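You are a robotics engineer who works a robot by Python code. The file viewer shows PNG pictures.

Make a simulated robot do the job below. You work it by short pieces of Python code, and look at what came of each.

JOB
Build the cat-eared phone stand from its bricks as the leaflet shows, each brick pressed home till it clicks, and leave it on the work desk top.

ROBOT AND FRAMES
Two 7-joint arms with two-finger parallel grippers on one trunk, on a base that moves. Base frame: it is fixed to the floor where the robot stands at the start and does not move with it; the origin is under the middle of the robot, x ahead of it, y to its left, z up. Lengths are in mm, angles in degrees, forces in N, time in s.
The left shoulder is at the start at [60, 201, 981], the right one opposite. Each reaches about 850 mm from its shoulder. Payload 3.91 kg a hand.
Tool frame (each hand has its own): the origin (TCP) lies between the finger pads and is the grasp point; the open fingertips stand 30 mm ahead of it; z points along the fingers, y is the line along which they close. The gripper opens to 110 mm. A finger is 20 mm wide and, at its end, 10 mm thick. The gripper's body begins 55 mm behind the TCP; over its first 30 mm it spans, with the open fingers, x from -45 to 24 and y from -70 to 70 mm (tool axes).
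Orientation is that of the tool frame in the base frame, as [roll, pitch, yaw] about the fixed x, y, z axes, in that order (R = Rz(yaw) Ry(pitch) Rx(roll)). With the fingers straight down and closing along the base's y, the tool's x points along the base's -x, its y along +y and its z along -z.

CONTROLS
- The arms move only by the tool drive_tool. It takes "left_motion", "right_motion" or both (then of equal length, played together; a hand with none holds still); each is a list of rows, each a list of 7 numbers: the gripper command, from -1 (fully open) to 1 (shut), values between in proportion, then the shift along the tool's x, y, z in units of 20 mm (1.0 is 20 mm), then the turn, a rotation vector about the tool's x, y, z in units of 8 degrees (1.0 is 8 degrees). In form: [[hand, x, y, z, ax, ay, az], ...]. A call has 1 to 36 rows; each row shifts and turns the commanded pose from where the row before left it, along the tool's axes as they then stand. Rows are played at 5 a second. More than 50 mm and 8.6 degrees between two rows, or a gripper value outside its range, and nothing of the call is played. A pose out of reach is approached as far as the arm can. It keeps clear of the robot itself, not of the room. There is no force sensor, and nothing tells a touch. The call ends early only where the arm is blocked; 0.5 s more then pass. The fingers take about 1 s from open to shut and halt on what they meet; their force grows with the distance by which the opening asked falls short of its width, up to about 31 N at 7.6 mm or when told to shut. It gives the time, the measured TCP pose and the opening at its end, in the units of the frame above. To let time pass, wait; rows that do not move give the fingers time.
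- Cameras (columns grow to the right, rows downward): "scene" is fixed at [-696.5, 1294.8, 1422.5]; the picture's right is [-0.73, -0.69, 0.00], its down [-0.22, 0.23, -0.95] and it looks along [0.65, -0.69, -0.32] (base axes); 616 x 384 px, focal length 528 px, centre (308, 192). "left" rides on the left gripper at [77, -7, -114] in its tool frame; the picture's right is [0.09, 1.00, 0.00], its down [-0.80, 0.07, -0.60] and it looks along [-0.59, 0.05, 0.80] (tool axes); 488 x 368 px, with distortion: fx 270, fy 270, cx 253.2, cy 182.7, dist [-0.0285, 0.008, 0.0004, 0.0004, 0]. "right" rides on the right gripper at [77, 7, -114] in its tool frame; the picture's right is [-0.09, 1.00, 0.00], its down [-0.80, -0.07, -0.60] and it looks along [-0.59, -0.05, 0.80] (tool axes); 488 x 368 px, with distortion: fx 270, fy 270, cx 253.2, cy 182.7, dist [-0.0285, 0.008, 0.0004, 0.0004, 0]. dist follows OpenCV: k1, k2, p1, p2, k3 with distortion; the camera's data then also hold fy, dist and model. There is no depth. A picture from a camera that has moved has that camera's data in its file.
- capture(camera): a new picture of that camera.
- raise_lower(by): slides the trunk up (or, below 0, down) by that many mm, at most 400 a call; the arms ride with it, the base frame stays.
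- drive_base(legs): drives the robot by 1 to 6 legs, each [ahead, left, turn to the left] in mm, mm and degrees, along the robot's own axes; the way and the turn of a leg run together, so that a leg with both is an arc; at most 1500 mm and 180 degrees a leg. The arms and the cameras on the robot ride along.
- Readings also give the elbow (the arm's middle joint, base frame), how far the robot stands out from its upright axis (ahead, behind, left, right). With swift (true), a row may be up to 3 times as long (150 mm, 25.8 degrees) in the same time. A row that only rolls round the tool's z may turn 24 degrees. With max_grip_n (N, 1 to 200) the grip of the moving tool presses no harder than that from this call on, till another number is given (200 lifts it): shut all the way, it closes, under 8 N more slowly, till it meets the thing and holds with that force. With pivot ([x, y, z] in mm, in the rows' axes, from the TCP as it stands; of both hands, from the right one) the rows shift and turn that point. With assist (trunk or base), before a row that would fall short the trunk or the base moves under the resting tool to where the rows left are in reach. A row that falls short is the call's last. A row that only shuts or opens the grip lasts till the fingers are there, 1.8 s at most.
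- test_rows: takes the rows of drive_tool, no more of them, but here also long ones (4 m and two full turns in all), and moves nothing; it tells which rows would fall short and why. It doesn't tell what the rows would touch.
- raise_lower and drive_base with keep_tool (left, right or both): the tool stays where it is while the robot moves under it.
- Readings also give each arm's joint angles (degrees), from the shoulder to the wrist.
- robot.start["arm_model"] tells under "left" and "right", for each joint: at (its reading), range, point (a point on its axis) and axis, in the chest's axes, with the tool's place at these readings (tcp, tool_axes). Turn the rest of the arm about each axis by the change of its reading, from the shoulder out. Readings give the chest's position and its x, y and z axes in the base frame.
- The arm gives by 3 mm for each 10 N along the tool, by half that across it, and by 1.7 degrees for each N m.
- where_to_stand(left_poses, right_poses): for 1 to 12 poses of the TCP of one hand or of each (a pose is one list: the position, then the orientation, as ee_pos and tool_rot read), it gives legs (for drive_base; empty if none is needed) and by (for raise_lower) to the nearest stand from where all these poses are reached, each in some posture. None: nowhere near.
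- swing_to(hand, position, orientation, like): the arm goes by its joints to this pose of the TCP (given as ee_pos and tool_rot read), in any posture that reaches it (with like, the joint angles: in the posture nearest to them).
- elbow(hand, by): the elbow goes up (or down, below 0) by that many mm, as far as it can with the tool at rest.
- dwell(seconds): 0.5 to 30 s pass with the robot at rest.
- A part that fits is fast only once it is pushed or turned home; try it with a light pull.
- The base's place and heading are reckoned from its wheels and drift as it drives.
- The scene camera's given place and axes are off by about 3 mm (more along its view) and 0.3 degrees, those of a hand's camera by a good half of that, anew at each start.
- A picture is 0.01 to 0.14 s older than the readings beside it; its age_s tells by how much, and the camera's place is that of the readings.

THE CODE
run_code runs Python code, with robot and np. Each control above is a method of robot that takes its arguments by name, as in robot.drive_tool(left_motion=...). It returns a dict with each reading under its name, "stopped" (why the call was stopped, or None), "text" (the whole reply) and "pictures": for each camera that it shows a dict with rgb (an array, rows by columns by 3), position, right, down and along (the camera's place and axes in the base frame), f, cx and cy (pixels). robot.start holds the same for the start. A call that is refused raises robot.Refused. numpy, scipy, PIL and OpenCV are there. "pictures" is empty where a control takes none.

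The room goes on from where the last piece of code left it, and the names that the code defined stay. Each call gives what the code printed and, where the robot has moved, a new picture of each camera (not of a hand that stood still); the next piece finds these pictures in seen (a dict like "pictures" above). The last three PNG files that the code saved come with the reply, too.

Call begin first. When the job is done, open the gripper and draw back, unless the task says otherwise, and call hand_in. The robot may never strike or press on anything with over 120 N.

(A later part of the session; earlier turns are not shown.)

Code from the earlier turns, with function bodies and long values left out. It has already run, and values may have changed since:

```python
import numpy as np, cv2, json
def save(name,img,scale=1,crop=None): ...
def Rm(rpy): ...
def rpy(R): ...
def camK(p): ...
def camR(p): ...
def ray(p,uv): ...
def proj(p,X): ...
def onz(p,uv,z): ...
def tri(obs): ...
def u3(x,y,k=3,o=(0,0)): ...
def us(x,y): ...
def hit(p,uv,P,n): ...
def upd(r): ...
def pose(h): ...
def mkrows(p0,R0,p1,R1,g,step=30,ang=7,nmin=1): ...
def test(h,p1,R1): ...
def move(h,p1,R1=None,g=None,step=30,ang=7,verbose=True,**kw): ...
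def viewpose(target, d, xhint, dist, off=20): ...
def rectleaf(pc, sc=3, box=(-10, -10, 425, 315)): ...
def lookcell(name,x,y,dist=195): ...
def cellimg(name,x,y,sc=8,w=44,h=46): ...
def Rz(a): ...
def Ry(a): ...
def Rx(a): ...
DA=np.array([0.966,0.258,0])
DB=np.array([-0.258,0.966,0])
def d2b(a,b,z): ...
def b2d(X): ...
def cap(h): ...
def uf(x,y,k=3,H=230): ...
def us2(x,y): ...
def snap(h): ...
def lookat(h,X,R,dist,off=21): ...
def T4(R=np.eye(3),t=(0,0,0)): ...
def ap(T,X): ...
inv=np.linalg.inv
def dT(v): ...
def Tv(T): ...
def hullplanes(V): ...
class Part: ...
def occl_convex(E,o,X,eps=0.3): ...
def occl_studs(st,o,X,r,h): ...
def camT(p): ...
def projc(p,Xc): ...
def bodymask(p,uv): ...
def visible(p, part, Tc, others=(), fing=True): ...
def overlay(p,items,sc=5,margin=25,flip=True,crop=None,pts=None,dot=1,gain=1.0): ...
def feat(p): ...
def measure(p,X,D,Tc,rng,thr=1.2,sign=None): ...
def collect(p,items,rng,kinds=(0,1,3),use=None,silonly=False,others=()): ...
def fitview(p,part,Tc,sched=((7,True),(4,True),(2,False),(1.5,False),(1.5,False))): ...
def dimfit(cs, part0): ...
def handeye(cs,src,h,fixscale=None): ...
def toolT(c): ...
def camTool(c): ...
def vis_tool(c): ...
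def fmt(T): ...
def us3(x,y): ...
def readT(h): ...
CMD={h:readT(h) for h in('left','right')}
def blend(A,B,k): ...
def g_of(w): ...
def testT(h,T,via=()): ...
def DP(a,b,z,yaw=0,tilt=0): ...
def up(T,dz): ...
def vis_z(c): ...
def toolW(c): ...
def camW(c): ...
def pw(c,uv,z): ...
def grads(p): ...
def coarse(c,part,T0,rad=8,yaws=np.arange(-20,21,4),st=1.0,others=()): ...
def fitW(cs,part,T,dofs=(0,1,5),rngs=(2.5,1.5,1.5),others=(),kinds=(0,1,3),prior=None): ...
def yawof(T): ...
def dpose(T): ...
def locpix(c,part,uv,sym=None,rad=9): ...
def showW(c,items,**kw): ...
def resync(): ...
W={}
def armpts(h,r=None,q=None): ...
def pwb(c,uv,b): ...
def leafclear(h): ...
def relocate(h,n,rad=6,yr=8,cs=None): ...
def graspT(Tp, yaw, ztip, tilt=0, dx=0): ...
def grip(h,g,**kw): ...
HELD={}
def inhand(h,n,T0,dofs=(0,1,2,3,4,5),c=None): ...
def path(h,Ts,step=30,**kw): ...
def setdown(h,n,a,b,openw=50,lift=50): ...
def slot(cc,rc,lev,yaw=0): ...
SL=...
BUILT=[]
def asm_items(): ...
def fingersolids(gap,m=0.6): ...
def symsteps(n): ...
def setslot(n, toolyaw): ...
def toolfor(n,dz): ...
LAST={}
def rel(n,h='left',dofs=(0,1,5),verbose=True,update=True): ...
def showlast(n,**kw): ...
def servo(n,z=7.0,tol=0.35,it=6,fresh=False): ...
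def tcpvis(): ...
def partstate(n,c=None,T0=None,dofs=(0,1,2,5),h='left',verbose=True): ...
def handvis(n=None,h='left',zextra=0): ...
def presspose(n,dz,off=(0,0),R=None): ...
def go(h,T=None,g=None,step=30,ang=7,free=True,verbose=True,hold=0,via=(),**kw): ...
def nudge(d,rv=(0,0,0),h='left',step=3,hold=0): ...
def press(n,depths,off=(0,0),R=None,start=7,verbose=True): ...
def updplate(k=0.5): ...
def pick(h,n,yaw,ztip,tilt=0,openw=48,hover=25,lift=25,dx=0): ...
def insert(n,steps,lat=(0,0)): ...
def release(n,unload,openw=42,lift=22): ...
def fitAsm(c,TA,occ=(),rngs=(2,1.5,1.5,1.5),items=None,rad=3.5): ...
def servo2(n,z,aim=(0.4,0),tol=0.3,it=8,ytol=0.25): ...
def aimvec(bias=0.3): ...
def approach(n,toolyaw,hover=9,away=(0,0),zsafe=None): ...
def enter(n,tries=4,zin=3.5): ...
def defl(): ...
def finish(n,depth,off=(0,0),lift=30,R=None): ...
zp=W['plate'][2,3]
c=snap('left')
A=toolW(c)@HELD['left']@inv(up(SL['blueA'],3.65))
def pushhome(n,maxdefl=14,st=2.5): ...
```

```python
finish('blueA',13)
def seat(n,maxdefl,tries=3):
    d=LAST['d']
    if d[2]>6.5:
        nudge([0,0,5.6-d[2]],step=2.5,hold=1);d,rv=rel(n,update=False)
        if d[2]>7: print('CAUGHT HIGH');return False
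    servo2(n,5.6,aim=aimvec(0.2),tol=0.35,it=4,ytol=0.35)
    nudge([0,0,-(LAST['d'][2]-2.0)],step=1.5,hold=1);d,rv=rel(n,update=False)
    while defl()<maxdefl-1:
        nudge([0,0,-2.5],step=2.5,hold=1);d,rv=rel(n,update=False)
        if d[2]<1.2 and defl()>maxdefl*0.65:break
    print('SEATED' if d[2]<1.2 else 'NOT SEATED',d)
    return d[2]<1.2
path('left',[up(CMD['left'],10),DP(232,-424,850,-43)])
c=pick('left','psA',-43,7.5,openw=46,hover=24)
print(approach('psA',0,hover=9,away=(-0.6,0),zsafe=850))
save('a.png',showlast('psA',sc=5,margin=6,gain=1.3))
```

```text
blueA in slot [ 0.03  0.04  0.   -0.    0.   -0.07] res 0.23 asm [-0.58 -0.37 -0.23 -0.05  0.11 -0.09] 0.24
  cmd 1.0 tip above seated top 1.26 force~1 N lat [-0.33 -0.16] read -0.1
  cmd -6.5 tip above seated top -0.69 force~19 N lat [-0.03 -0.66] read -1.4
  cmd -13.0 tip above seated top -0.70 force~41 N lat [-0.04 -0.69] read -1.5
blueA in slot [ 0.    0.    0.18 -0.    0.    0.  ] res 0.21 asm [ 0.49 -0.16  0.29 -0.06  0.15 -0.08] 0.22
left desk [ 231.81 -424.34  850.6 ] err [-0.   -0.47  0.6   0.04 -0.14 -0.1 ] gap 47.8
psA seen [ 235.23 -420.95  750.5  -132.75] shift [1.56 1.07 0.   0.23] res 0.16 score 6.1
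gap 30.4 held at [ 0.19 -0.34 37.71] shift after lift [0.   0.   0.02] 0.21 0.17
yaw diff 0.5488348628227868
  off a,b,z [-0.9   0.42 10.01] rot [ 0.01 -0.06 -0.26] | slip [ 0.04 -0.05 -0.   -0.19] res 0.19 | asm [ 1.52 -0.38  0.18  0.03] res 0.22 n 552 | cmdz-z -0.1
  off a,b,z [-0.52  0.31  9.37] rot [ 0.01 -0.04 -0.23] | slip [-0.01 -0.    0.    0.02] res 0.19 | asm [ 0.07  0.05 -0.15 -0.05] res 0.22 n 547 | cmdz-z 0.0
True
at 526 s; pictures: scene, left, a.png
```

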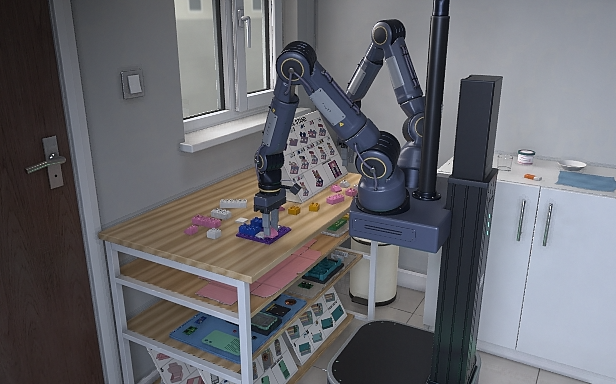

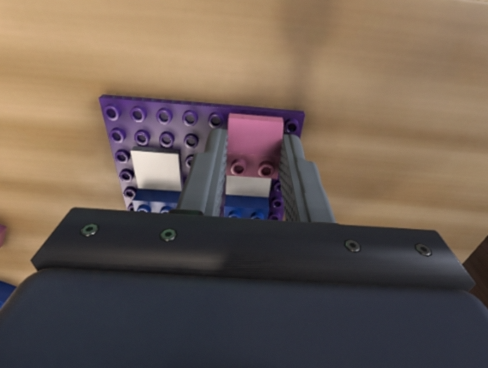

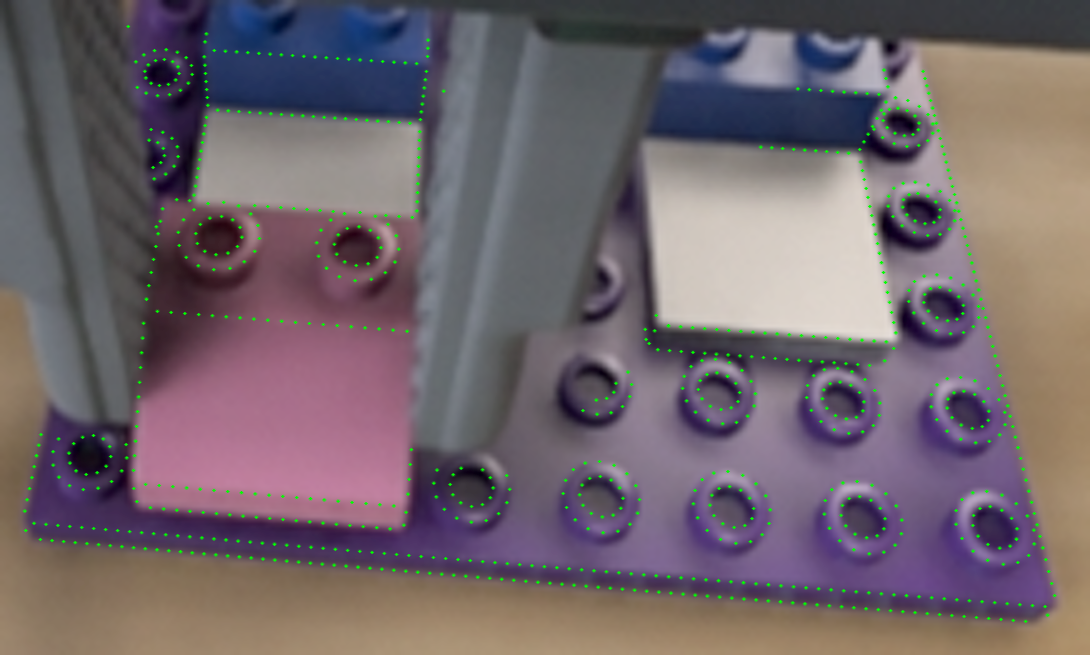

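```python
ok=seat('psA',10)
if ok: finish('psA',8,off=(0,5))
```

```text
off a,b,z [-0.47  0.86  5.39] rot [-0.   -0.1  -0.11] | slip [-0.02 -0.   -0.    0.1 ] res 0.20 | asm [-0.09  0.39  0.15 -0.02] res 0.22 n 534 | cmdz-z -0.0
  off a,b,z [ 0.08 -0.39  5.78] rot [ 0.06 -0.09 -0.09] | slip [-0.    0.01  0.    0.13] res 0.20 | asm [-0.07  0.27 -0.33 -0.07] res 0.22 n 538 | cmdz-z 0.1
  off a,b,z [-0.32  0.2   5.01] rot [ 0.01 -0.07  0.35] | slip [-0.02  0.01  0.    0.08] res 0.20 | asm [ 0.23  1.2  -0.26 -0.05] res 0.22 n 534 | cmdz-z 0.8
  off a,b,z [0.43 0.28 5.38] rot [-0.02  0.03 -0.15] | slip [0.01 0.01 0.   0.09] res 0.21 | asm [ 0.12 -0.48  0.14 -0.07] res 0.21 n 537 | cmdz-z 0.5
  off a,b,z [ 0.24 -0.01  5.76] rot [ 0.    0.03 -0.22] | slip [0.01 0.   0.   0.04] res 0.21 | asm [ 0.16 -0.4   0.07 -0.06] res 0.22 n 541 | cmdz-z 0.2
  off a,b,z [-0.02 -0.2   3.44] rot [ 0.01  0.02 -0.2 ] | slip [-0.01  0.01 -0.    0.11] res 0.20 | asm [0.13 0.13 0.25 0.04] res 0.21 n 510 | cmdz-z -1.5
  off a,b,z [ 0.   -0.22  2.94] rot [-0.   -0.07 -0.19] | slip [ 0.01  0.03 -0.    0.12] res 0.21 | asm [ 0.55  0.28  0.34 -0.02] res 0.22 n 483 | cmdz-z -3.6
  off a,b,z [-0.06 -0.25  0.2 ] rot [ 0.1   0.   -0.11] | slip [-0.01  0.02 -0.    0.1 ] res 0.21 | asm [-0.1   0.74 -0.04 -0.07] res 0.22 n 490 | cmdz-z -3.0
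  off a,b,z [-0.04 -0.26  0.16] rot [ 0.09 -0.01 -0.16] | slip [-0.    0.02 -0.    0.06] res 0.20 | asm [-0.11  0.75 -0.06 -0.06] res 0.21 n 487 | cmdz-z -5.4
  off a,b,z [-0.03 -0.23  0.17] rot [ 0.11 -0.01 -0.19] | slip [-0.02  0.03  0.    0.04] res 0.20 | asm [-0.09  0.72 -0.1  -0.04] res 0.23 n 487 | cmdz-z -7.9
SEATED [ 0.03 -0.23  0.17]
psA in slot [-0.03  0.14  0.   -0.    0.   -0.06] res 0.21 asm [ 0.13 -0.18 -0.23 -0.07 -0.03  0.06] 0.2
  cmd 1.0 tip above seated top 2.11 force~4 N lat [0.65 0.06] read 2.8
  cmd -4.0 tip above seated top -0.40 force~12 N lat [-0.1  -0.69] read -0.6
  cmd -8.0 tip above seated top -0.46 force~25 N lat [-0.17 -0.8 ] read -0.7
psA in slot [ 0.    0.    0.48  0.   -0.    0.  ] res 0.21 asm [ 1.41  0.67 -0.31 -0.07 -0.05 -0.15] 0.2
at 541 s; pictures: scene, left
```

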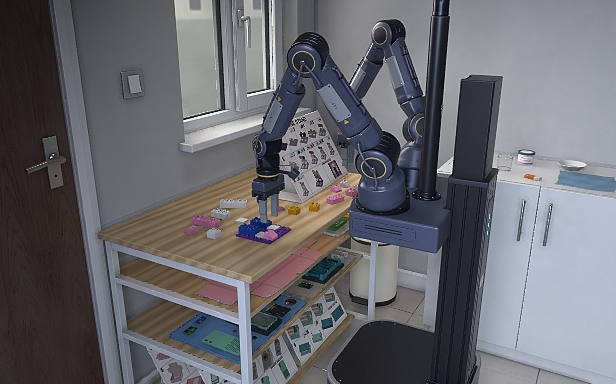

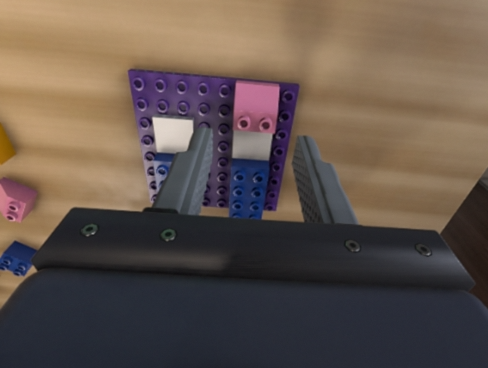

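```python
path('left',[up(CMD['left'],15),DP(211,-487,855,59)])
c=pick('left','psB',59,7.5,openw=45,hover=24)
print(approach('psB',0,hover=9,away=(-0.6,0),zsafe=850))
ok=seat('psB',10)
if ok: finish('psB',8,off=(0,5))
```

```text
left desk [ 210.52 -487.37  855.1 ] err [-0.27 -0.6   0.1  -0.22 -0.04  0.  ] gap 48.2
psB seen [ 213.22 -488.9   750.5   -30.84] shift [ 0.39 -1.18  0.   -0.65] res 0.18 score 5.7
gap 30.5 held at [ 0.24 -0.26 38.45] shift after lift [-0.    0.   -0.17] 0.24 0.22
yaw diff 0.5315478785983032
  off a,b,z [-0.73 -0.74  9.01] rot [-0.11 -0.15  0.11] | slip [ 0.08 -0.02 -0.   -0.13] res 0.18 | asm [ 0.25 -0.41 -0.01 -0.03] res 0.23 n 542 | cmdz-z 0.8
  off a,b,z [-0.27  0.3   9.51] rot [-0.11 -0.1   0.21] | slip [-0.01  0.01 -0.    0.02] res 0.19 | asm [-0.16  1.31 -0.83 -0.04] res 0.23 n 526 | cmdz-z 1.1
True
  off a,b,z [-0.05  0.61  5.76] rot [-0.14 -0.13  0.04] | slip [-0.    0.01 -0.   -0.05] res 0.19 | asm [ 0.12  1.13 -0.07 -0.04] res 0.22 n 528 | cmdz-z 0.2
  off a,b,z [-0.05  0.13  6.25] rot [-0.15 -0.12  0.17] | slip [-0.01  0.02  0.    0.02] res 0.21 | asm [ 0.06  1.12 -0.13 -0.1 ] res 0.21 n 530 | cmdz-z -0.2
  off a,b,z [ 0.18 -0.15  3.24] rot [-0.1  -0.2  -0.09] | slip [-0.01  0.01  0.    0.  ] res 0.20 | asm [-0.12  0.77 -0.96  0.17] res 0.22 n 506 | cmdz-z -0.6
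  off a,b,z [ 0.19 -0.15  2.72] rot [-0.14 -0.34 -0.13] | slip [-0.    0.03  0.    0.04] res 0.18 | asm [-0.82  0.65 -0.72  0.14] res 0.23 n 502 | cmdz-z -2.9
  off a,b,z [ 0.06 -0.2   0.27] rot [-0.19 -0.3  -0.13] | slip [-0.    0.03  0.    0.04] res 0.19 | asm [ 1.35  0.51 -0.47  0.2 ] res 0.24 n 502 | cmdz-z -3.2
  off a,b,z [ 0.08 -0.22 -0.05] rot [-0.05 -0.18 -0.16] | slip [ 0.01  0.03  0.   -0.04] res 0.20 | asm [ 1.3   0.45 -0.48  0.16] res 0.22 n 490 | cmdz-z -5.4
  off a,b,z [ 0.1  -0.22 -0.13] rot [-0.02 -0.28 -0.17] | slip [ 0.01  0.02  0.   -0.04] res 0.20 | asm [0.85 0.56 0.18 0.26] res 0.21 n 487 | cmdz-z -8.4
SEATED [ 0.16 -0.18 -0.13]
psB in slot [-0.07  0.05  0.    0.   -0.   -0.08] res 0.18 asm [-0.61  1.4  -0.34 -0.    0.06  0.04] 0.2
  cmd 1.0 tip above seated top 2.00 force~3 N lat [-0.02 -0.16] read 0.9
  cmd -4.0 tip above seated top -0.62 force~11 N lat [-0.25 -0.75] read -1.2
  cmd -8.0 tip above seated top -0.68 force~24 N lat [-0.34 -0.76] read -1.3
psB in slot [-0.   -0.    0.25  0.   -0.    0.  ] res 0.19 asm [-0.28  0.24 -0.67 -0.03  0.04 -0.07] 0.19
at 567 s; pictures: scene, left
```

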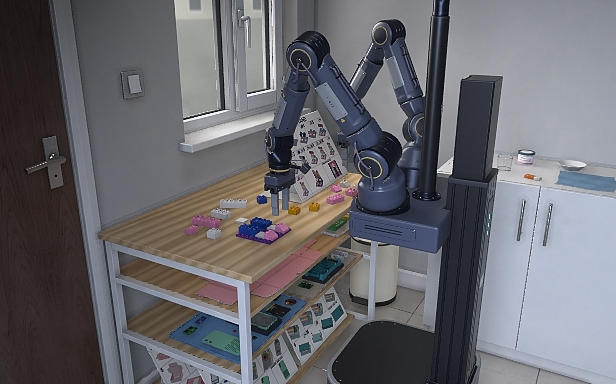

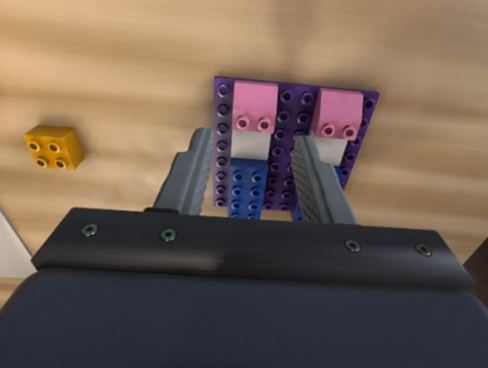

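```python
path('left',[up(CMD['left'],15),DP(349,-254,855,0)])
c=pick('left','p26',0,7.5,openw=46,hover=24)
print(approach('p26',-90,hover=8,zsafe=860))
save('a.png',showlast('p26',sc=5,margin=6,gain=1.3))
```

```text
left desk [ 350.95 -252.59  854.7 ] err [ 1.63  1.82 -0.3  -0.12  0.07  0.  ] gap 47.3
p26 seen [ 350.33 -255.07  750.5     0.04] shift [ 0.88 -1.79  0.   -0.54] res 0.23 score 5.7
gap 30.4 held at [-0.23 -0.18 37.44] shift after lift [ 0.06 -0.01 -0.04] 0.28 0.3
yaw diff 0.30796800526974266
  off a,b,z [-0.19  0.72  9.32] rot [-0.04  0.16  0.03] | slip [-0.03 -0.12 -0.    0.12] res 0.25 | asm [-1.29  0.82 -0.3   0.14] res 0.28 n 1013 | cmdz-z -0.1
  off a,b,z [-0.18  0.42  8.42] rot [-0.07  0.13  0.04] | slip [-0.   -0.01 -0.   -0.01] res 0.25 | asm [ 0.97 -0.43  0.38 -0.03] res 0.27 n 1018 | cmdz-z -0.9
  off a,b,z [ 0.22 -0.87  8.74] rot [-0.04  0.08  0.04] | slip [-0.   -0.01 -0.    0.01] res 0.25 | asm [ 0.59 -0.39 -0.16 -0.02] res 0.27 n 1012 | cmdz-z -1.0
  off a,b,z [-0.3  -0.23  7.84] rot [-0.07  0.09  0.05] | slip [-0. -0.  0. -0.] res 0.26 | asm [ 0.96 -0.6   0.06  0.  ] res 0.27 n 1015 | cmdz-z -0.9
True
at 582 s; pictures: scene, left, a.png
```

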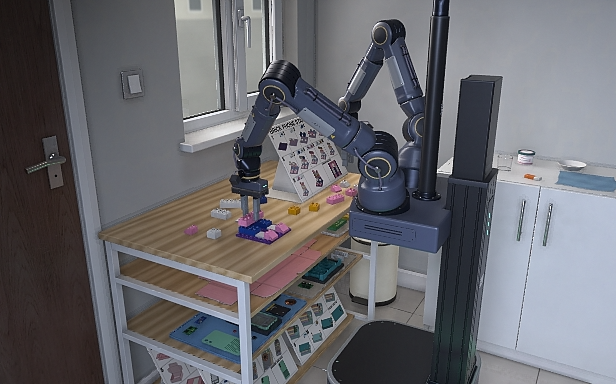

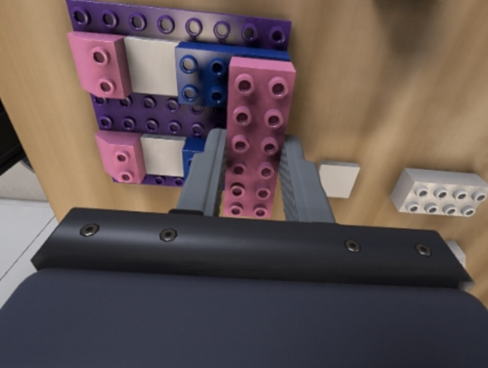

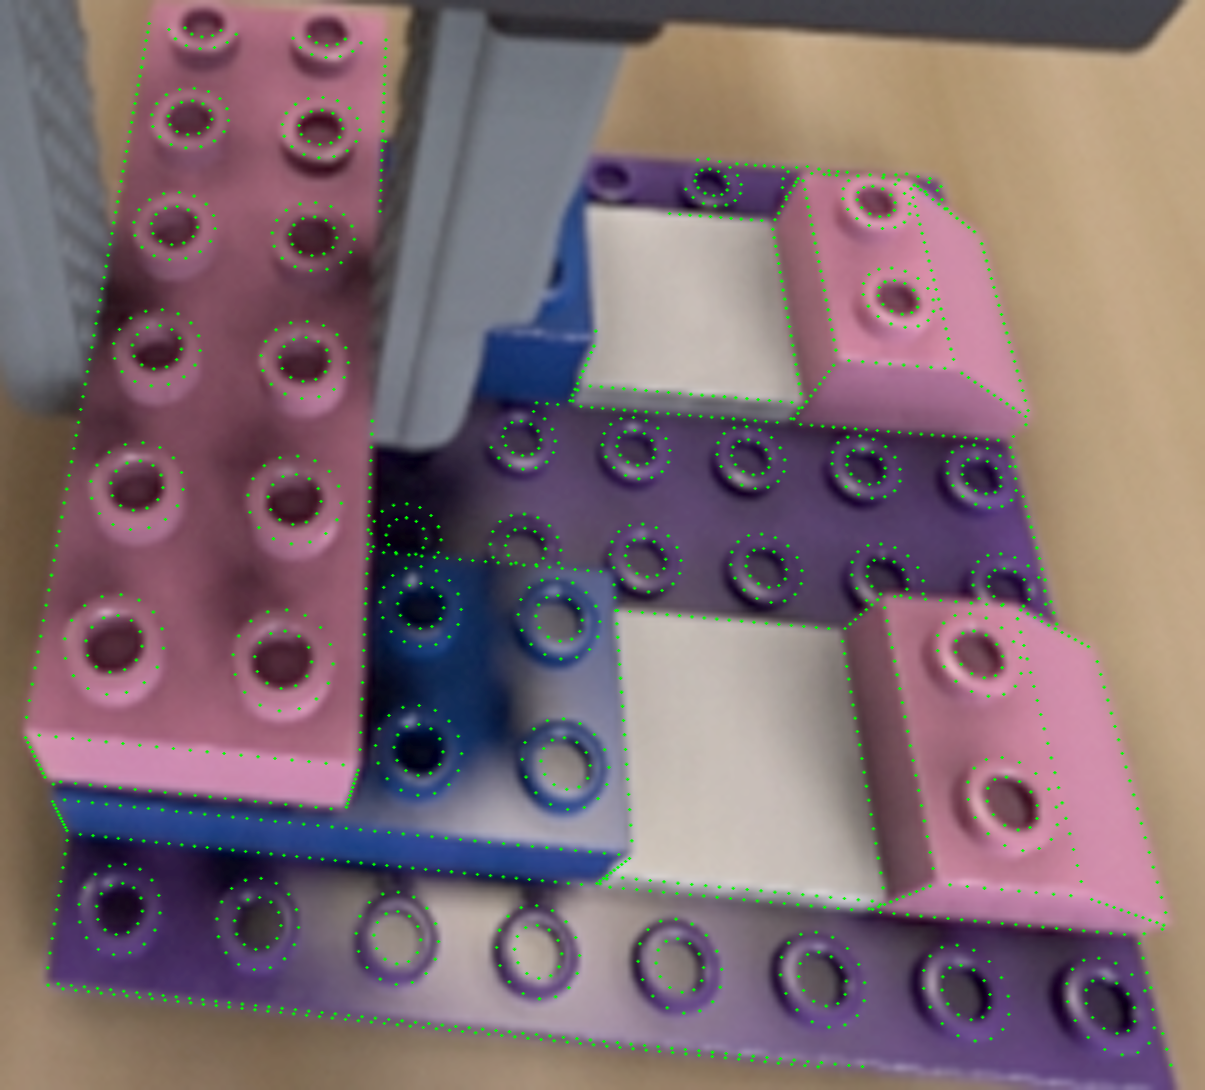

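```python
ok=seat('p26',11.5)
if ok:
    finish('p26',12,off=(32,0))
    grip('left',1);o=press('p26',[1,-6,-12],off=(-32,0))
    go('left',up(CMD['left'],30),g=g_of(48),step=10,hold=2,verbose=False);partstate('p26',dofs=(2,3,4))
```

```text
off a,b,z [-0.08 -0.6   5.51] rot [-0.1   0.12  0.06] | slip [ 0. -0.  0.  0.] res 0.25 | asm [ 0.12 -0.69 -0.2  -0.03] res 0.28 n 1010 | cmdz-z -0.5
  off a,b,z [0.08 0.33 5.77] rot [-0.04  0.07 -0.02] | slip [ 0.   -0.    0.    0.01] res 0.26 | asm [ 0.73 -0.22 -0.85 -0.03] res 0.28 n 991 | cmdz-z -0.2
  off a,b,z [ 0.63 -0.69  6.18] rot [-0.07  0.08  0.05] | slip [-0.   -0.    0.    0.02] res 0.25 | asm [ 0.02  0.02 -1.01 -0.02] res 0.27 n 1004 | cmdz-z -0.4
  off a,b,z [ 0.17 -0.2   5.31] rot [-0.11  0.11  0.05] | slip [ 0.   -0.    0.    0.01] res 0.26 | asm [ 0.68 -0.59  0.2  -0.03] res 0.27 n 1004 | cmdz-z -1.2
  off a,b,z [-0.09  0.06  3.9 ] rot [ 0.02  0.06 -0.02] | slip [ 0.01 -0.01  0.    0.02] res 0.26 | asm [0.08 0.12 0.29 0.05] res 0.28 n 993 | cmdz-z -3.2
  off a,b,z [-0.06  0.12  3.63] rot [0.02 0.05 0.01] | slip [ 0.01 -0.01 -0.    0.02] res 0.26 | asm [0.08 0.07 0.27 0.02] res 0.28 n 997 | cmdz-z -5.4
  off a,b,z [-0.05  0.11  3.44] rot [0.06 0.1  0.01] | slip [ 0.01 -0.02 -0.    0.02] res 0.26 | asm [0.04 0.1  0.35 0.07] res 0.28 n 994 | cmdz-z -7.8
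  off a,b,z [-0.07  0.12  3.12] rot [0.13 0.1  0.02] | slip [ 0.01 -0.02 -0.    0.02] res 0.25 | asm [ 0.3  -0.2  -0.56  0.09] res 0.27 n 1002 | cmdz-z -9.1
  off a,b,z [-0.07  0.16  0.51] rot [0.11 0.06 0.01] | slip [-0.   -0.02 -0.    0.03] res 0.26 | asm [ 0.63 -0.08 -0.02 -0.08] res 0.29 n 1007 | cmdz-z -9.5
SEATED [-0.11  0.14  0.51]
p26 in slot [ 0.1  -0.03 -0.    0.   -0.   -0.01] res 0.18 asm [-0.41  0.4  -0.63  0.05  0.05 -0.01] 0.23
  cmd 1.0 tip above seated top 1.19 force~1 N lat [-0.65  0.08] read 0.9
  cmd -6.0 tip above seated top -0.56 force~18 N lat [0.12 0.11] read -1.1
  cmd -12.0 tip above seated top -0.59 force~38 N lat [0.09 0.09] read -1.2
p26 in slot [ 0.    0.    0.47 -0.    0.    0.  ] res 0.23 asm [ 1.33  0.33  0.64 -0.01  0.01  0.22] 0.24
  cmd 1.0 tip above seated top 1.62 force~2 N lat [ 0.51 -0.23] read 1.5
  cmd -6.0 tip above seated top -0.34 force~19 N lat [-0.4  -0.88] read -0.0
  cmd -12.0 tip above seated top -0.37 force~39 N lat [-0.44 -0.9 ] read -0.1
p26 in slot [-0.    0.   -0.05  0.19  0.19  0.  ] res 0.16 asm [ 1.84  0.64 -0.24  0.07 -0.01  0.  ] 0.21
at 607 s; pictures: scene, left
```

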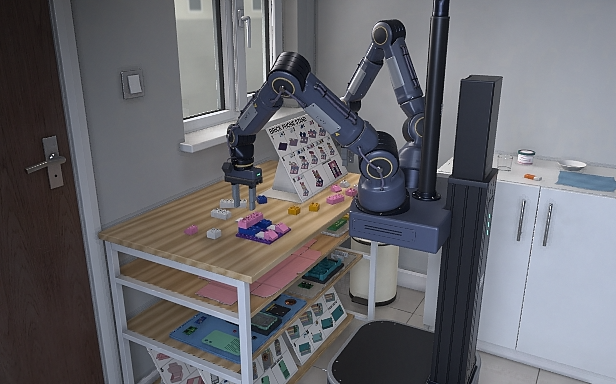

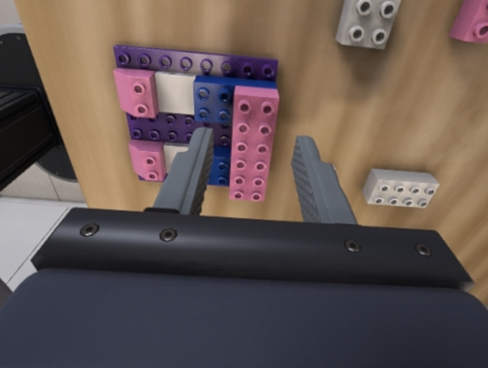

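```python
path('left',[DP(180,-200,900,-45)])
path('right',[DP(118,-840,845,-3)])
c=pick('right','wsA',-3,5,openw=46,hover=24)
path('right',[up(CMD['right'],25),DP(110,-600,850,0),DP(146,-425,845,0)])
c=setdown('right','wsA',146,-425,openw=44)
path('right',[DP(130,-450,860,0),DP(60,-830,850,95)])
c=pick('right','wsB',95,5,openw=46,hover=24)
path('right',[up(CMD['right'],30),DP(90,-600,850,30),DP(80,-440,845,0)])
c=setdown('right','wsB',80,-440,openw=44)
path('right',[DP(85,-460,860,0),DP(100,-800,880,0)])
```

```text
left desk [ 181.26 -200.54  900.2 ] err [ 1.42 -0.24  0.2  -0.32 -0.16 -0.  ] gap 47.6
right desk [ 117.36 -839.3   844.4 ] err [-0.71  0.3  -0.6  -0.12  0.08 -0.2 ] gap 46.6
wsA seen [ 116.54 -840.33  750.5   -92.75] shift [-1.07  0.19  0.    0.07] res 0.14 score 5.6
gap 30.6 held at [-0.16  0.12 34.82] shift after lift [-0.04 -0.   -0.3 ] 0.2 0.2
right desk [ 145.83 -423.11  843.7 ] err [-0.59  1.68 -1.3  -0.03  0.1   0.1 ] gap 30.6
right desk [ 146.85 -425.86  786.  ] err [ 1.16 -0.44  1.18 -0.26 -0.04  0.08] gap 30.6
wsA seen [ 146.68 -425.68  750.5   -89.98] shift [ 0.72 -0.8   0.    0.38] res 0.15 score 5.5
right desk [  59.58 -830.49  849.1 ] err [-0.2  -0.8  -0.9   0.07 -0.19  0.  ] gap 44.5
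wsB seen [  55.31 -829.14  750.5     4.98] shift [ 0.02  1.03  0.   -0.01] res 0.2 score 4.8
gap 30.6 held at [-0.03 -0.05 34.74] shift after lift [0.01 0.1  0.01] 0.24 0.2
right desk [  79.66 -440.31  845.8 ] err [-0.2  -0.5   0.8  -0.03  0.1   0.  ] gap 30.6
right desk [  80.27 -441.51  785.2 ] err [ 0.82 -1.49  0.46 -0.08  0.07  0.  ] gap 30.6
wsB seen [  79.75 -440.21  750.5   -90.19] shift [-0.23 -0.33  0.   -0.16] res 0.17 score 5.7
right desk [  98.82 -800.61  880.7 ] err [-0.9  -1.1   0.7   0.1   0.03 -0.1 ] gap 44.4
at 648 s; pictures: scene, right, left
```

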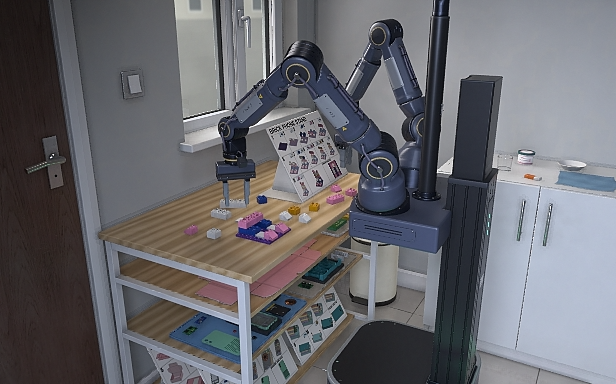

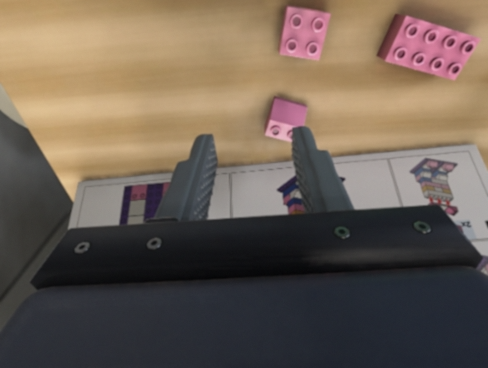

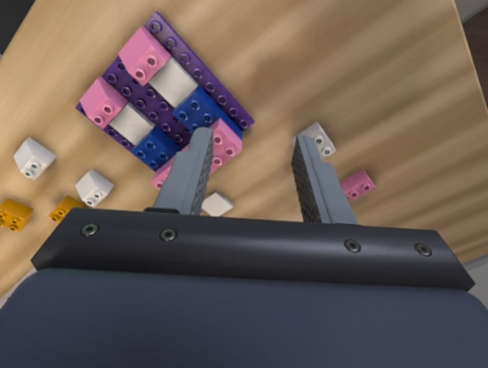

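```python
def passdown(n,away,z=12):
    for t in range(3):
        d=LAST['d'];nudge([0,0,-(d[2]-16.5)],step=2.5,hold=1);d,rv=rel(n,update=False)
        if d[2]<17.8: break
        print(' caught on the neighbour');nudge([0,0,6],hold=1);rel(n,update=False)
        servo2(n,22,aim=aimvec()+1.5*np.array(away),tol=0.4,it=4,ytol=0.4)
    else: return False
    e=d-(DA*(aimvec()[0]+0.35*away[0])+DB*(aimvec()[1]+0.35*away[1]))
    nudge([-0.7*e[0],-0.7*e[1],-(d[2]-8)],step=2.5,hold=1);d,rv=rel(n,update=False)
    return d[2]<9.5
path('left',[DP(150,-300,880,0),DP(146,-425,860,0)])
c=pick('left','wsA',0,7.5,openw=44,hover=24)
print(approach('wsA',0,hover=23,away=(-1.0,0),zsafe=875))
save('a.png',showlast('wsA',sc=5,margin=6,gain=1.3))
print(passdown('wsA',(-1,0)))
```

```text
left desk [ 144.73 -426.43  858.4 ] err [-0.79 -1.82 -1.6   0.07  0.12 -0.  ] gap 47.6
wsA seen [ 146.51 -425.06  750.5   -90.  ] shift [-0.17  0.62  0.   -0.02] res 0.15 score 5.1
gap 30.3 held at [ 0.44 -0.25 38.53] shift after lift [-0.04  0.05  0.03] 0.19 0.19
yaw diff 0.1797977088956202
  off a,b,z [-3.08 -0.26 23.73] rot [-0.11  0.04  0.34] | slip [ 0.05  0.01 -0.    0.25] res 0.24 | asm [ 0.73 -0.03  0.53  0.11] res 0.24 n 1028 | cmdz-z -0.3
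  off a,b,z [-1.19  0.51 23.2 ] rot [-0.13  0.02 -0.1 ] | slip [-0.02 -0.01  0.    0.02] res 0.24 | asm [ 1.13 -0.61  0.2  -0.04] res 0.23 n 1028 | cmdz-z -0.0
  off a,b,z [-0.45  0.62 23.5 ] rot [-0.12  0.03 -0.22] | slip [-0.   -0.01  0.   -0.06] res 0.27 | asm [0.97 0.02 0.38 0.01] res 0.23 n 1029 | cmdz-z -0.5
  off a,b,z [-0.5   0.35 22.71] rot [-0.13  0.05 -0.1 ] | slip [ 0.01 -0.   -0.    0.05] res 0.25 | asm [ 1.23 -0.21 -0.59 -0.  ] res 0.23 n 1034 | cmdz-z 0.8
True
  off a,b,z [-0.46 -0.31 16.52] rot [-0.13  0.05 -0.16] | slip [ 0.    0.01 -0.   -0.  ] res 0.26 | asm [ 0.78 -0.4  -0.31  0.  ] res 0.24 n 1025 | cmdz-z 0.5
  off a,b,z [-0.25  0.02  7.84] rot [-0.17  0.05 -0.24] | slip [ 0.01  0.03  0.   -0.08] res 0.22 | asm [ 1.02  0.45 -0.44 -0.02] res 0.23 n 1028 | cmdz-z 0.8
True
at 665 s; pictures: scene, left, a.png
```

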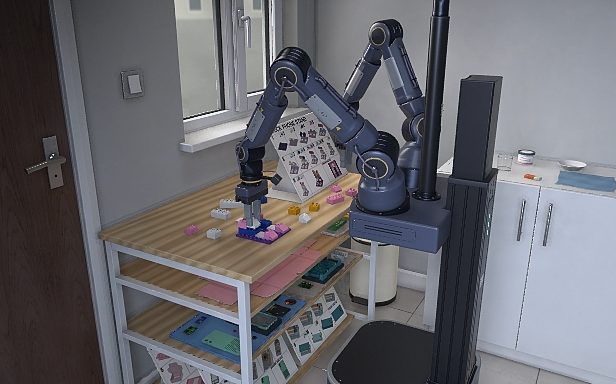

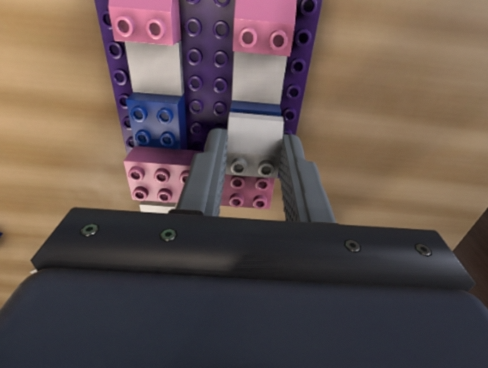

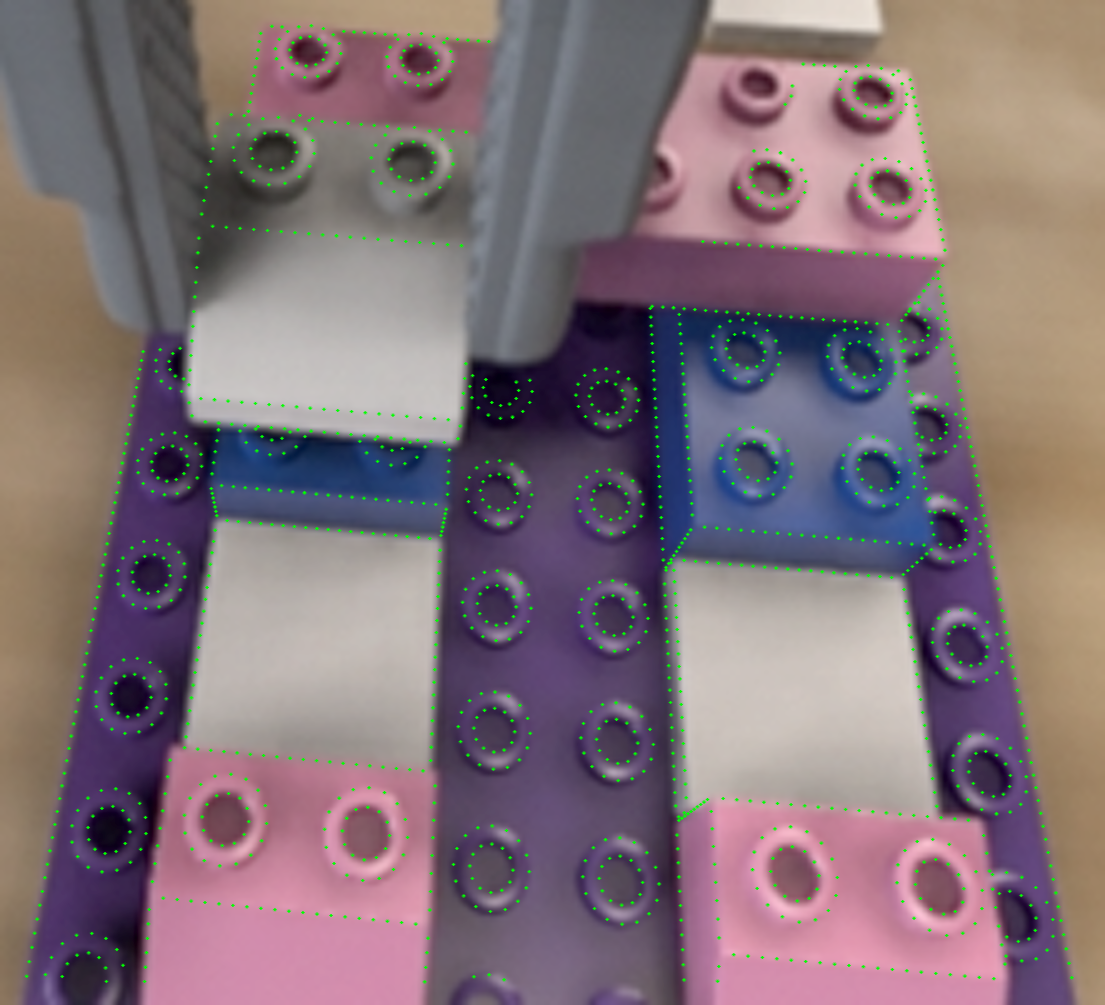

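```python
ok=seat('wsA',10)
assert ok
finish('wsA',8,off=(0,5))
path('left',[up(CMD['left'],10),DP(80,-440,875,0)])
c=pick('left','wsB',0,7.5,openw=44,hover=24)
print(approach('wsB',0,hover=23,away=(-1.0,0),zsafe=875))
assert passdown('wsB',(-1,0))
assert seat('wsB',10)
finish('wsB',8,off=(0,5))
```

```text
off a,b,z [-0.1  -0.24  6.04] rot [-0.15  0.01 -0.21] | slip [ 0.    0.03  0.   -0.06] res 0.24 | asm [ 2.17 -0.5  -0.   -0.04] res 0.25 n 1020 | cmdz-z -0.1
  off a,b,z [0.21 0.97 5.17] rot [-0.2   0.14  0.41] | slip [-0.    0.02  0.    0.06] res 0.24 | asm [ 0.72  0.13 -0.12  0.08] res 0.24 n 1029 | cmdz-z 0.6
  off a,b,z [0.29 0.17 5.95] rot [ 0.05 -0.28 -0.21] | slip [-0.    0.02  0.   -0.07] res 0.24 | asm [ 0.99  0.28  0.34 -0.02] res 0.23 n 1026 | cmdz-z -0.3
  off a,b,z [ 0.37 -0.19  3.1 ] rot [ 0.1  -0.25 -0.22] | slip [ 0.    0.02 -0.   -0.06] res 0.20 | asm [ 0.57 -0.61  0.18  0.02] res 0.23 n 1021 | cmdz-z -1.2
  off a,b,z [ 0.38 -0.17  2.83] rot [ 0.17 -0.3  -0.23] | slip [-0.02  0.03  0.   -0.08] res 0.21 | asm [ 0.58 -0.58 -0.    0.01] res 0.23 n 1020 | cmdz-z -3.3
  off a,b,z [ 0.32 -0.16  0.74] rot [ 0.22 -0.27 -0.21] | slip [ 0.    0.02  0.   -0.07] res 0.18 | asm [ 1.18 -0.61 -0.65 -0.01] res 0.25 n 1002 | cmdz-z -3.0
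  off a,b,z [ 0.34 -0.16 -0.13] rot [ 0.2  -0.21 -0.23] | slip [-0.01  0.    0.   -0.09] res 0.21 | asm [ 0.76  0.22 -0.14 -0.04] res 0.24 n 1000 | cmdz-z -5.2
  off a,b,z [ 0.35 -0.16 -0.17] rot [ 0.14 -0.22 -0.19] | slip [-0.01  0.01  0.   -0.04] res 0.20 | asm [ 0.79  0.14 -0.1  -0.03] res 0.25 n 1005 | cmdz-z -7.7
SEATED [ 0.38 -0.06 -0.17]
wsA in slot [ 0.12  0.22 -0.   -0.   -0.   -0.28] res 0.25 asm [ 1.3   0.37 -0.05 -0.07  0.05  0.06] 0.23
  cmd 1.0 tip above seated top 1.12 force~0 N lat [0.21 0.03] read 1.3
  cmd -4.0 tip above seated top -0.57 force~11 N lat [-0.04 -0.19] read 0.2
  cmd -8.0 tip above seated top -0.66 force~24 N lat [-0.03 -0.26] read 0.1
wsA in slot [ 0.   0.   0.3  0.  -0.   0. ] res 0.27 asm [ 0.35 -1.33 -0.84 -0.02  0.04  0.03] 0.23
left desk [  79.93 -441.21  874.3 ] err [ 0.3  -1.3  -0.7   0.1   0.03 -0.1 ] gap 48.3
wsB seen [  79.35 -440.53  750.5   -89.95] shift [-0.4  -0.32  0.    0.24] res 0.16 score 5.5
gap 30.5 held at [-0.14 -0.2  37.92] shift after lift [-0.03 -0.04 -0.04] 0.21 0.21
yaw diff 0.12865743278291575
  off a,b,z [-0.    0.6  24.65] rot [ 0.08 -0.22  0.49] | slip [-0.    0.05  0.    0.25] res 0.25 | asm [ 0.34 -0.29 -0.55 -0.09] res 0.21 n 1030 | cmdz-z -0.2
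  off a,b,z [-1.1  -0.16 23.03] rot [ 0.07 -0.19 -0.1 ] | slip [ 0.03 -0.02  0.   -0.11] res 0.23 | asm [-0.21 -0.48  0.14  0.07] res 0.21 n 1011 | cmdz-z -0.5
True
  off a,b,z [-1.08 -0.5  16.38] rot [ 0.16 -0.17  0.02] | slip [-0.02  0.01  0.   -0.02] res 0.22 | asm [ 0.05  0.07  0.09 -0.02] res 0.20 n 1008 | cmdz-z -0.4
  off a,b,z [0.11 0.45 8.22] rot [ 0.1  -0.2  -0.06] | slip [ 0.01  0.04 -0.   -0.11] res 0.24 | asm [ 0.27 -1.13 -0.22 -0.05] res 0.22 n 977 | cmdz-z -0.3
  off a,b,z [-0.51  0.43  5.56] rot [ 0.12 -0.19 -0.08] | slip [ 0.02  0.04 -0.   -0.13] res 0.21 | asm [ 0.14 -1.09 -0.57 -0.03] res 0.22 n 988 | cmdz-z 0.1
  off a,b,z [0.25 0.69 5.74] rot [ 0.12 -0.19 -0.  ] | slip [ 0.03  0.07  0.   -0.06] res 0.24 | asm [ 0.41 -0.69  0.15 -0.01] res 0.22 n 976 | cmdz-z -0.8
  off a,b,z [ 0.62 -0.52  6.05] rot [ 0.12 -0.18 -0.03] | slip [-0.01  0.05 -0.   -0.07] res 0.23 | asm [ 0.65 -1.06 -0.32  0.01] res 0.22 n 969 | cmdz-z -0.6
  off a,b,z [ 0.15 -0.21  5.38] rot [ 0.08 -0.2  -0.08] | slip [ 0.    0.04  0.   -0.12] res 0.24 | asm [ 0.07 -0.31  0.72  0.01] res 0.23 n 978 | cmdz-z -1.4
  off a,b,z [0.4  0.16 2.85] rot [ 0.07 -0.2   0.09] | slip [-0.    0.04 -0.   -0.08] res 0.21 | asm [ 0.14 -0.78  0.78 -0.16] res 0.23 n 955 | cmdz-z -2.3
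  off a,b,z [0.41 0.16 2.58] rot [ 0.2  -0.26  0.17] | slip [-0.01  0.03  0.   -0.01] res 0.21 | asm [-0.45 -0.6   1.1  -0.12] res 0.23 n 955 | cmdz-z -4.8
  off a,b,z [0.46 0.16 1.11] rot [ 0.22 -0.19  0.18] | slip [-0.02  0.07  0.   -0.03] res 0.20 | asm [-0.1  -0.62 -0.26 -0.22] res 0.22 n 960 | cmdz-z -4.5
  off a,b,z [ 0.5   0.13 -0.52] rot [ 0.23 -0.16  0.1 ] | slip [-0.02  0.04  0.   -0.07] res 0.22 | asm [ 0.18 -0.55  0.13 -0.17] res 0.25 n 951 | cmdz-z -5.7
  off a,b,z [ 0.52  0.13 -0.52] rot [ 0.23 -0.17  0.13] | slip [-0.03  0.05 -0.   -0.04] res 0.22 | asm [ 0.18 -0.53  0.09 -0.17] res 0.25 n 956 | cmdz-z -8.2
SEATED [ 0.46  0.26 -0.52]
wsB in slot [-0.19  0.08 -0.   -0.    0.   -0.04] res 0.28 asm [ 0.13 -1.14  0.22 -0.06  0.06 -0.09] 0.2
  cmd 1.0 tip above seated top 1.64 force~2 N lat [-0.27  0.21] read 1.0
  cmd -4.0 tip above seated top -0.82 force~11 N lat [0.45 0.37] read 0.1
  cmd -8.0 tip above seated top -0.86 force~24 N lat [0.35 0.34] read -0.0
wsB in slot [ 0.    0.    0.15 -0.    0.   -0.  ] res 0.21 asm [-0.45  0.21 -0.59 -0.05  0.04 -0.06] 0.2
at 710 s; pictures: scene, left
```

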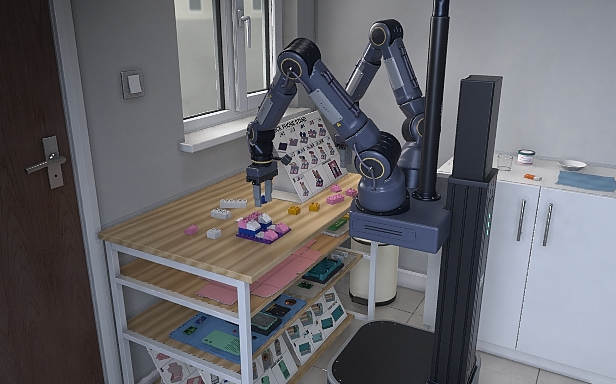

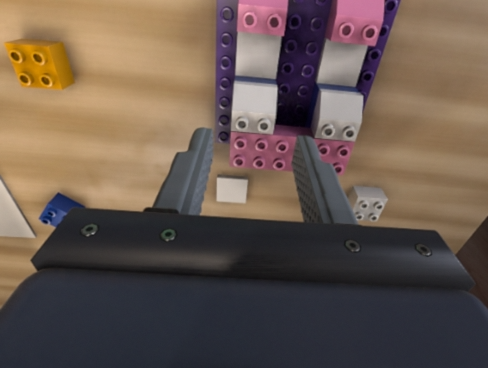

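```python
path('left',[up(CMD['left'],10),DP(350,-333,875,0)])
c=pick('left','w24',0,7.5,openw=46,hover=24)
print(approach('w24',-90,hover=8,zsafe=875))
save('a.png',showlast('w24',sc=5,margin=6,gain=1.3))
```

```text
left desk [ 348.83 -333.78  875.6 ] err [-0.81 -1.12  0.6   0.1   0.03  0.  ] gap 47.8
w24 seen [ 350.52 -335.34  750.5    -0.05] shift [-0.01 -2.9   0.   -0.45] res 0.2 score 6.0
gap 30.6 held at [ 0.47 -0.26 37.48] shift after lift [ 0.01 -0.11 -0.34] 0.32 0.33
yaw diff 0.012052673630790878
  off a,b,z [-0.18  1.31  9.92] rot [-0.27  0.08  0.34] | slip [ 0.01 -0.02  0.    0.26] res 0.36 | asm [-0.29 -0.1  -0.98 -0.14] res 0.23 n 1094 | cmdz-z -0.1
  off a,b,z [0.45 0.49 8.8 ] rot [-0.29  0.11  0.39] | slip [-0.    0.01  0.    0.05] res 0.36 | asm [ 0.53  0.36 -0.96 -0.04] res 0.24 n 1111 | cmdz-z -0.5
  off a,b,z [-0.22 -0.32  7.82] rot [-0.29  0.2  -0.19] | slip [-0.   -0.01  0.   -0.01] res 0.36 | asm [ 0.28 -0.35 -0.1   0.03] res 0.25 n 1100 | cmdz-z -1.0
True
at 724 s; pictures: scene, left, a.png
```

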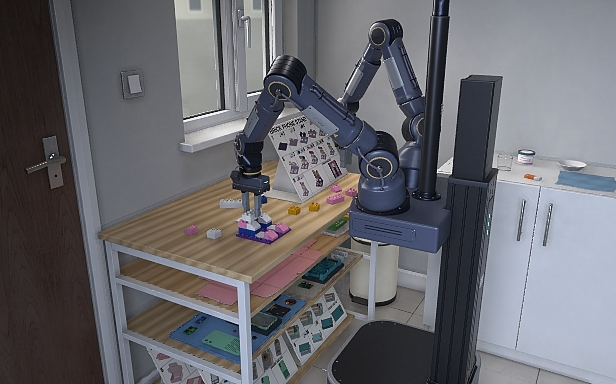

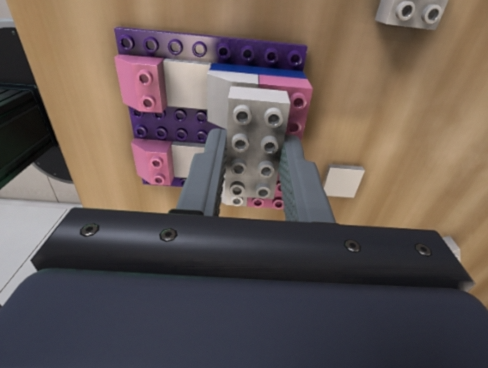

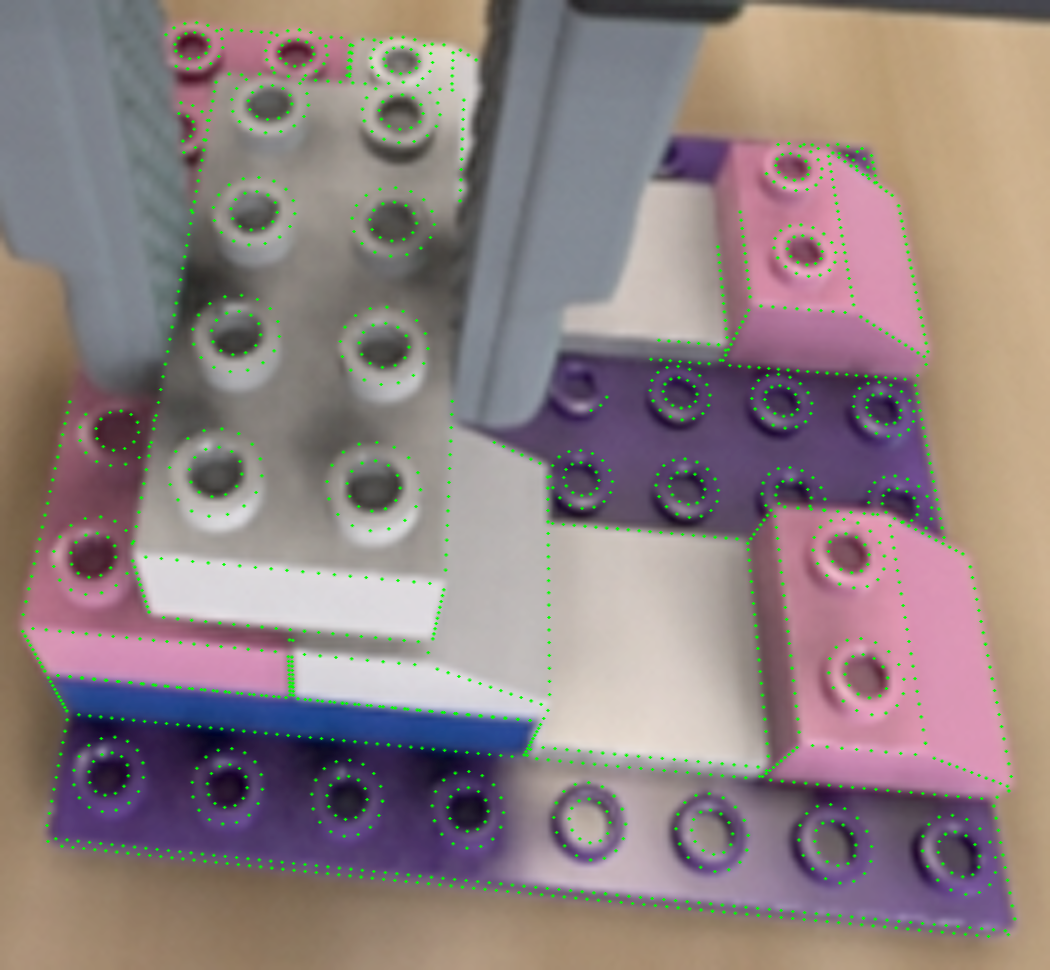

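```python
def offm(n,dx,dy): return tuple((SL[n][:3,:3].T@Rz(-90)@[dx,dy,0])[:2])
assert seat('w24',11.5)
finish('w24',12,off=offm('w24',-8,1))
print(dpose(W['b22']))
path('left',[up(CMD['left'],10),DP(300,-400,890,-128.7,15),DP(320,-470,835,-128.7,15)],step=20)
c=relocate('left','b22');save('a.png',c['rgb'][:230][::-1,::-1].copy(),3)
print(leafclear('left'),b2d(armpts('left'))[5])
```

```text
off a,b,z [-0.26 -0.58  6.  ] rot [-0.33  0.19 -0.18] | slip [ 0.   -0.   -0.   -0.03] res 0.35 | asm [-0.92 -0.65 -0.28  0.02] res 0.24 n 1100 | cmdz-z -1.2
  off a,b,z [ 0.69 -0.35  5.11] rot [-0.28  0.18 -0.19] | slip [ 0.02 -0.01  0.   -0.05] res 0.34 | asm [ 0.29  0.13 -0.72  0.03] res 0.24 n 1116 | cmdz-z 0.1
  off a,b,z [0.1  0.27 5.39] rot [-0.28  0.21 -0.15] | slip [ 0.01 -0.    0.   -0.01] res 0.35 | asm [-0.61  0.29 -0.71  0.03] res 0.23 n 1097 | cmdz-z 0.2
  off a,b,z [ 0.08 -0.07  5.82] rot [-0.27  0.2  -0.21] | slip [ 0.02 -0.01 -0.   -0.05] res 0.34 | asm [-0.59  0.18 -0.74  0.1 ] res 0.24 n 1105 | cmdz-z -0.2
  off a,b,z [-0.06  0.27  3.99] rot [-0.11 -0.04 -0.07] | slip [ 0.   -0.    0.   -0.02] res 0.38 | asm [-0.48 -0.49 -0.88 -0.13] res 0.23 n 1090 | cmdz-z -2.1
  off a,b,z [-0.08  0.28  3.84] rot [-0.08  0.06 -0.02] | slip [-0.01 -0.01  0.   -0.03] res 0.37 | asm [-0.45 -0.47 -0.85 -0.12] res 0.23 n 1083 | cmdz-z -4.4
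  off a,b,z [-0.06  0.27  3.45] rot [-0.06 -0.04 -0.05] | slip [-0.01 -0.02  0.   -0.02] res 0.37 | asm [-0.43 -0.46 -0.82 -0.14] res 0.24 n 1091 | cmdz-z -6.6
  off a,b,z [-0.03  0.31  0.91] rot [ 0.01  0.13 -0.01] | slip [-0.02 -0.01  0.    0.01] res 0.35 | asm [ 0.03 -1.04  0.03 -0.15] res 0.24 n 1068 | cmdz-z -7.4
  off a,b,z [-0.04  0.28  0.87] rot [-0.06  0.04 -0.03] | slip [-0.02 -0.01 -0.    0.  ] res 0.35 | asm [ 0.04 -1.03 -0.04 -0.14] res 0.24 n 1070 | cmdz-z -9.8
SEATED [-0.11  0.27  0.87]
w24 in slot [ 0.08  0.09  0.    0.   -0.    0.13] res 0.23 asm [-0.57 -0.26 -0.36  0.11 -0.02  0.27] 0.23
  cmd 1.0 tip above seated top 1.41 force~1 N lat [0.27 0.16] read 1.1
  cmd -6.0 tip above seated top -0.66 force~18 N lat [ 0.19 -0.19] read -0.3
  cmd -12.0 tip above seated top -0.71 force~38 N lat [ 0.21 -0.26] read -0.4
w24 in slot [-0.    0.    0.19  0.    0.    0.  ] res 0.21 asm [ 0.4  -0.28 -0.45  0.08 -0.01  0.12] 0.2
[ 308.53 -524.49  750.5   -38.31]
left desk [ 319.72 -470.27  835.8 ] err [-0.08 -0.44  0.8   0.09 -0.04 -0.  ] gap 48.0
b22 seen [ 307.46 -522.58  750.5   -37.83] shift [-1.07  1.91  0.    0.48] res 0.25 score 6.6
136.2 [ 351.38 -429.04 1034.21]
at 743 s; pictures: scene, left, a.png
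```

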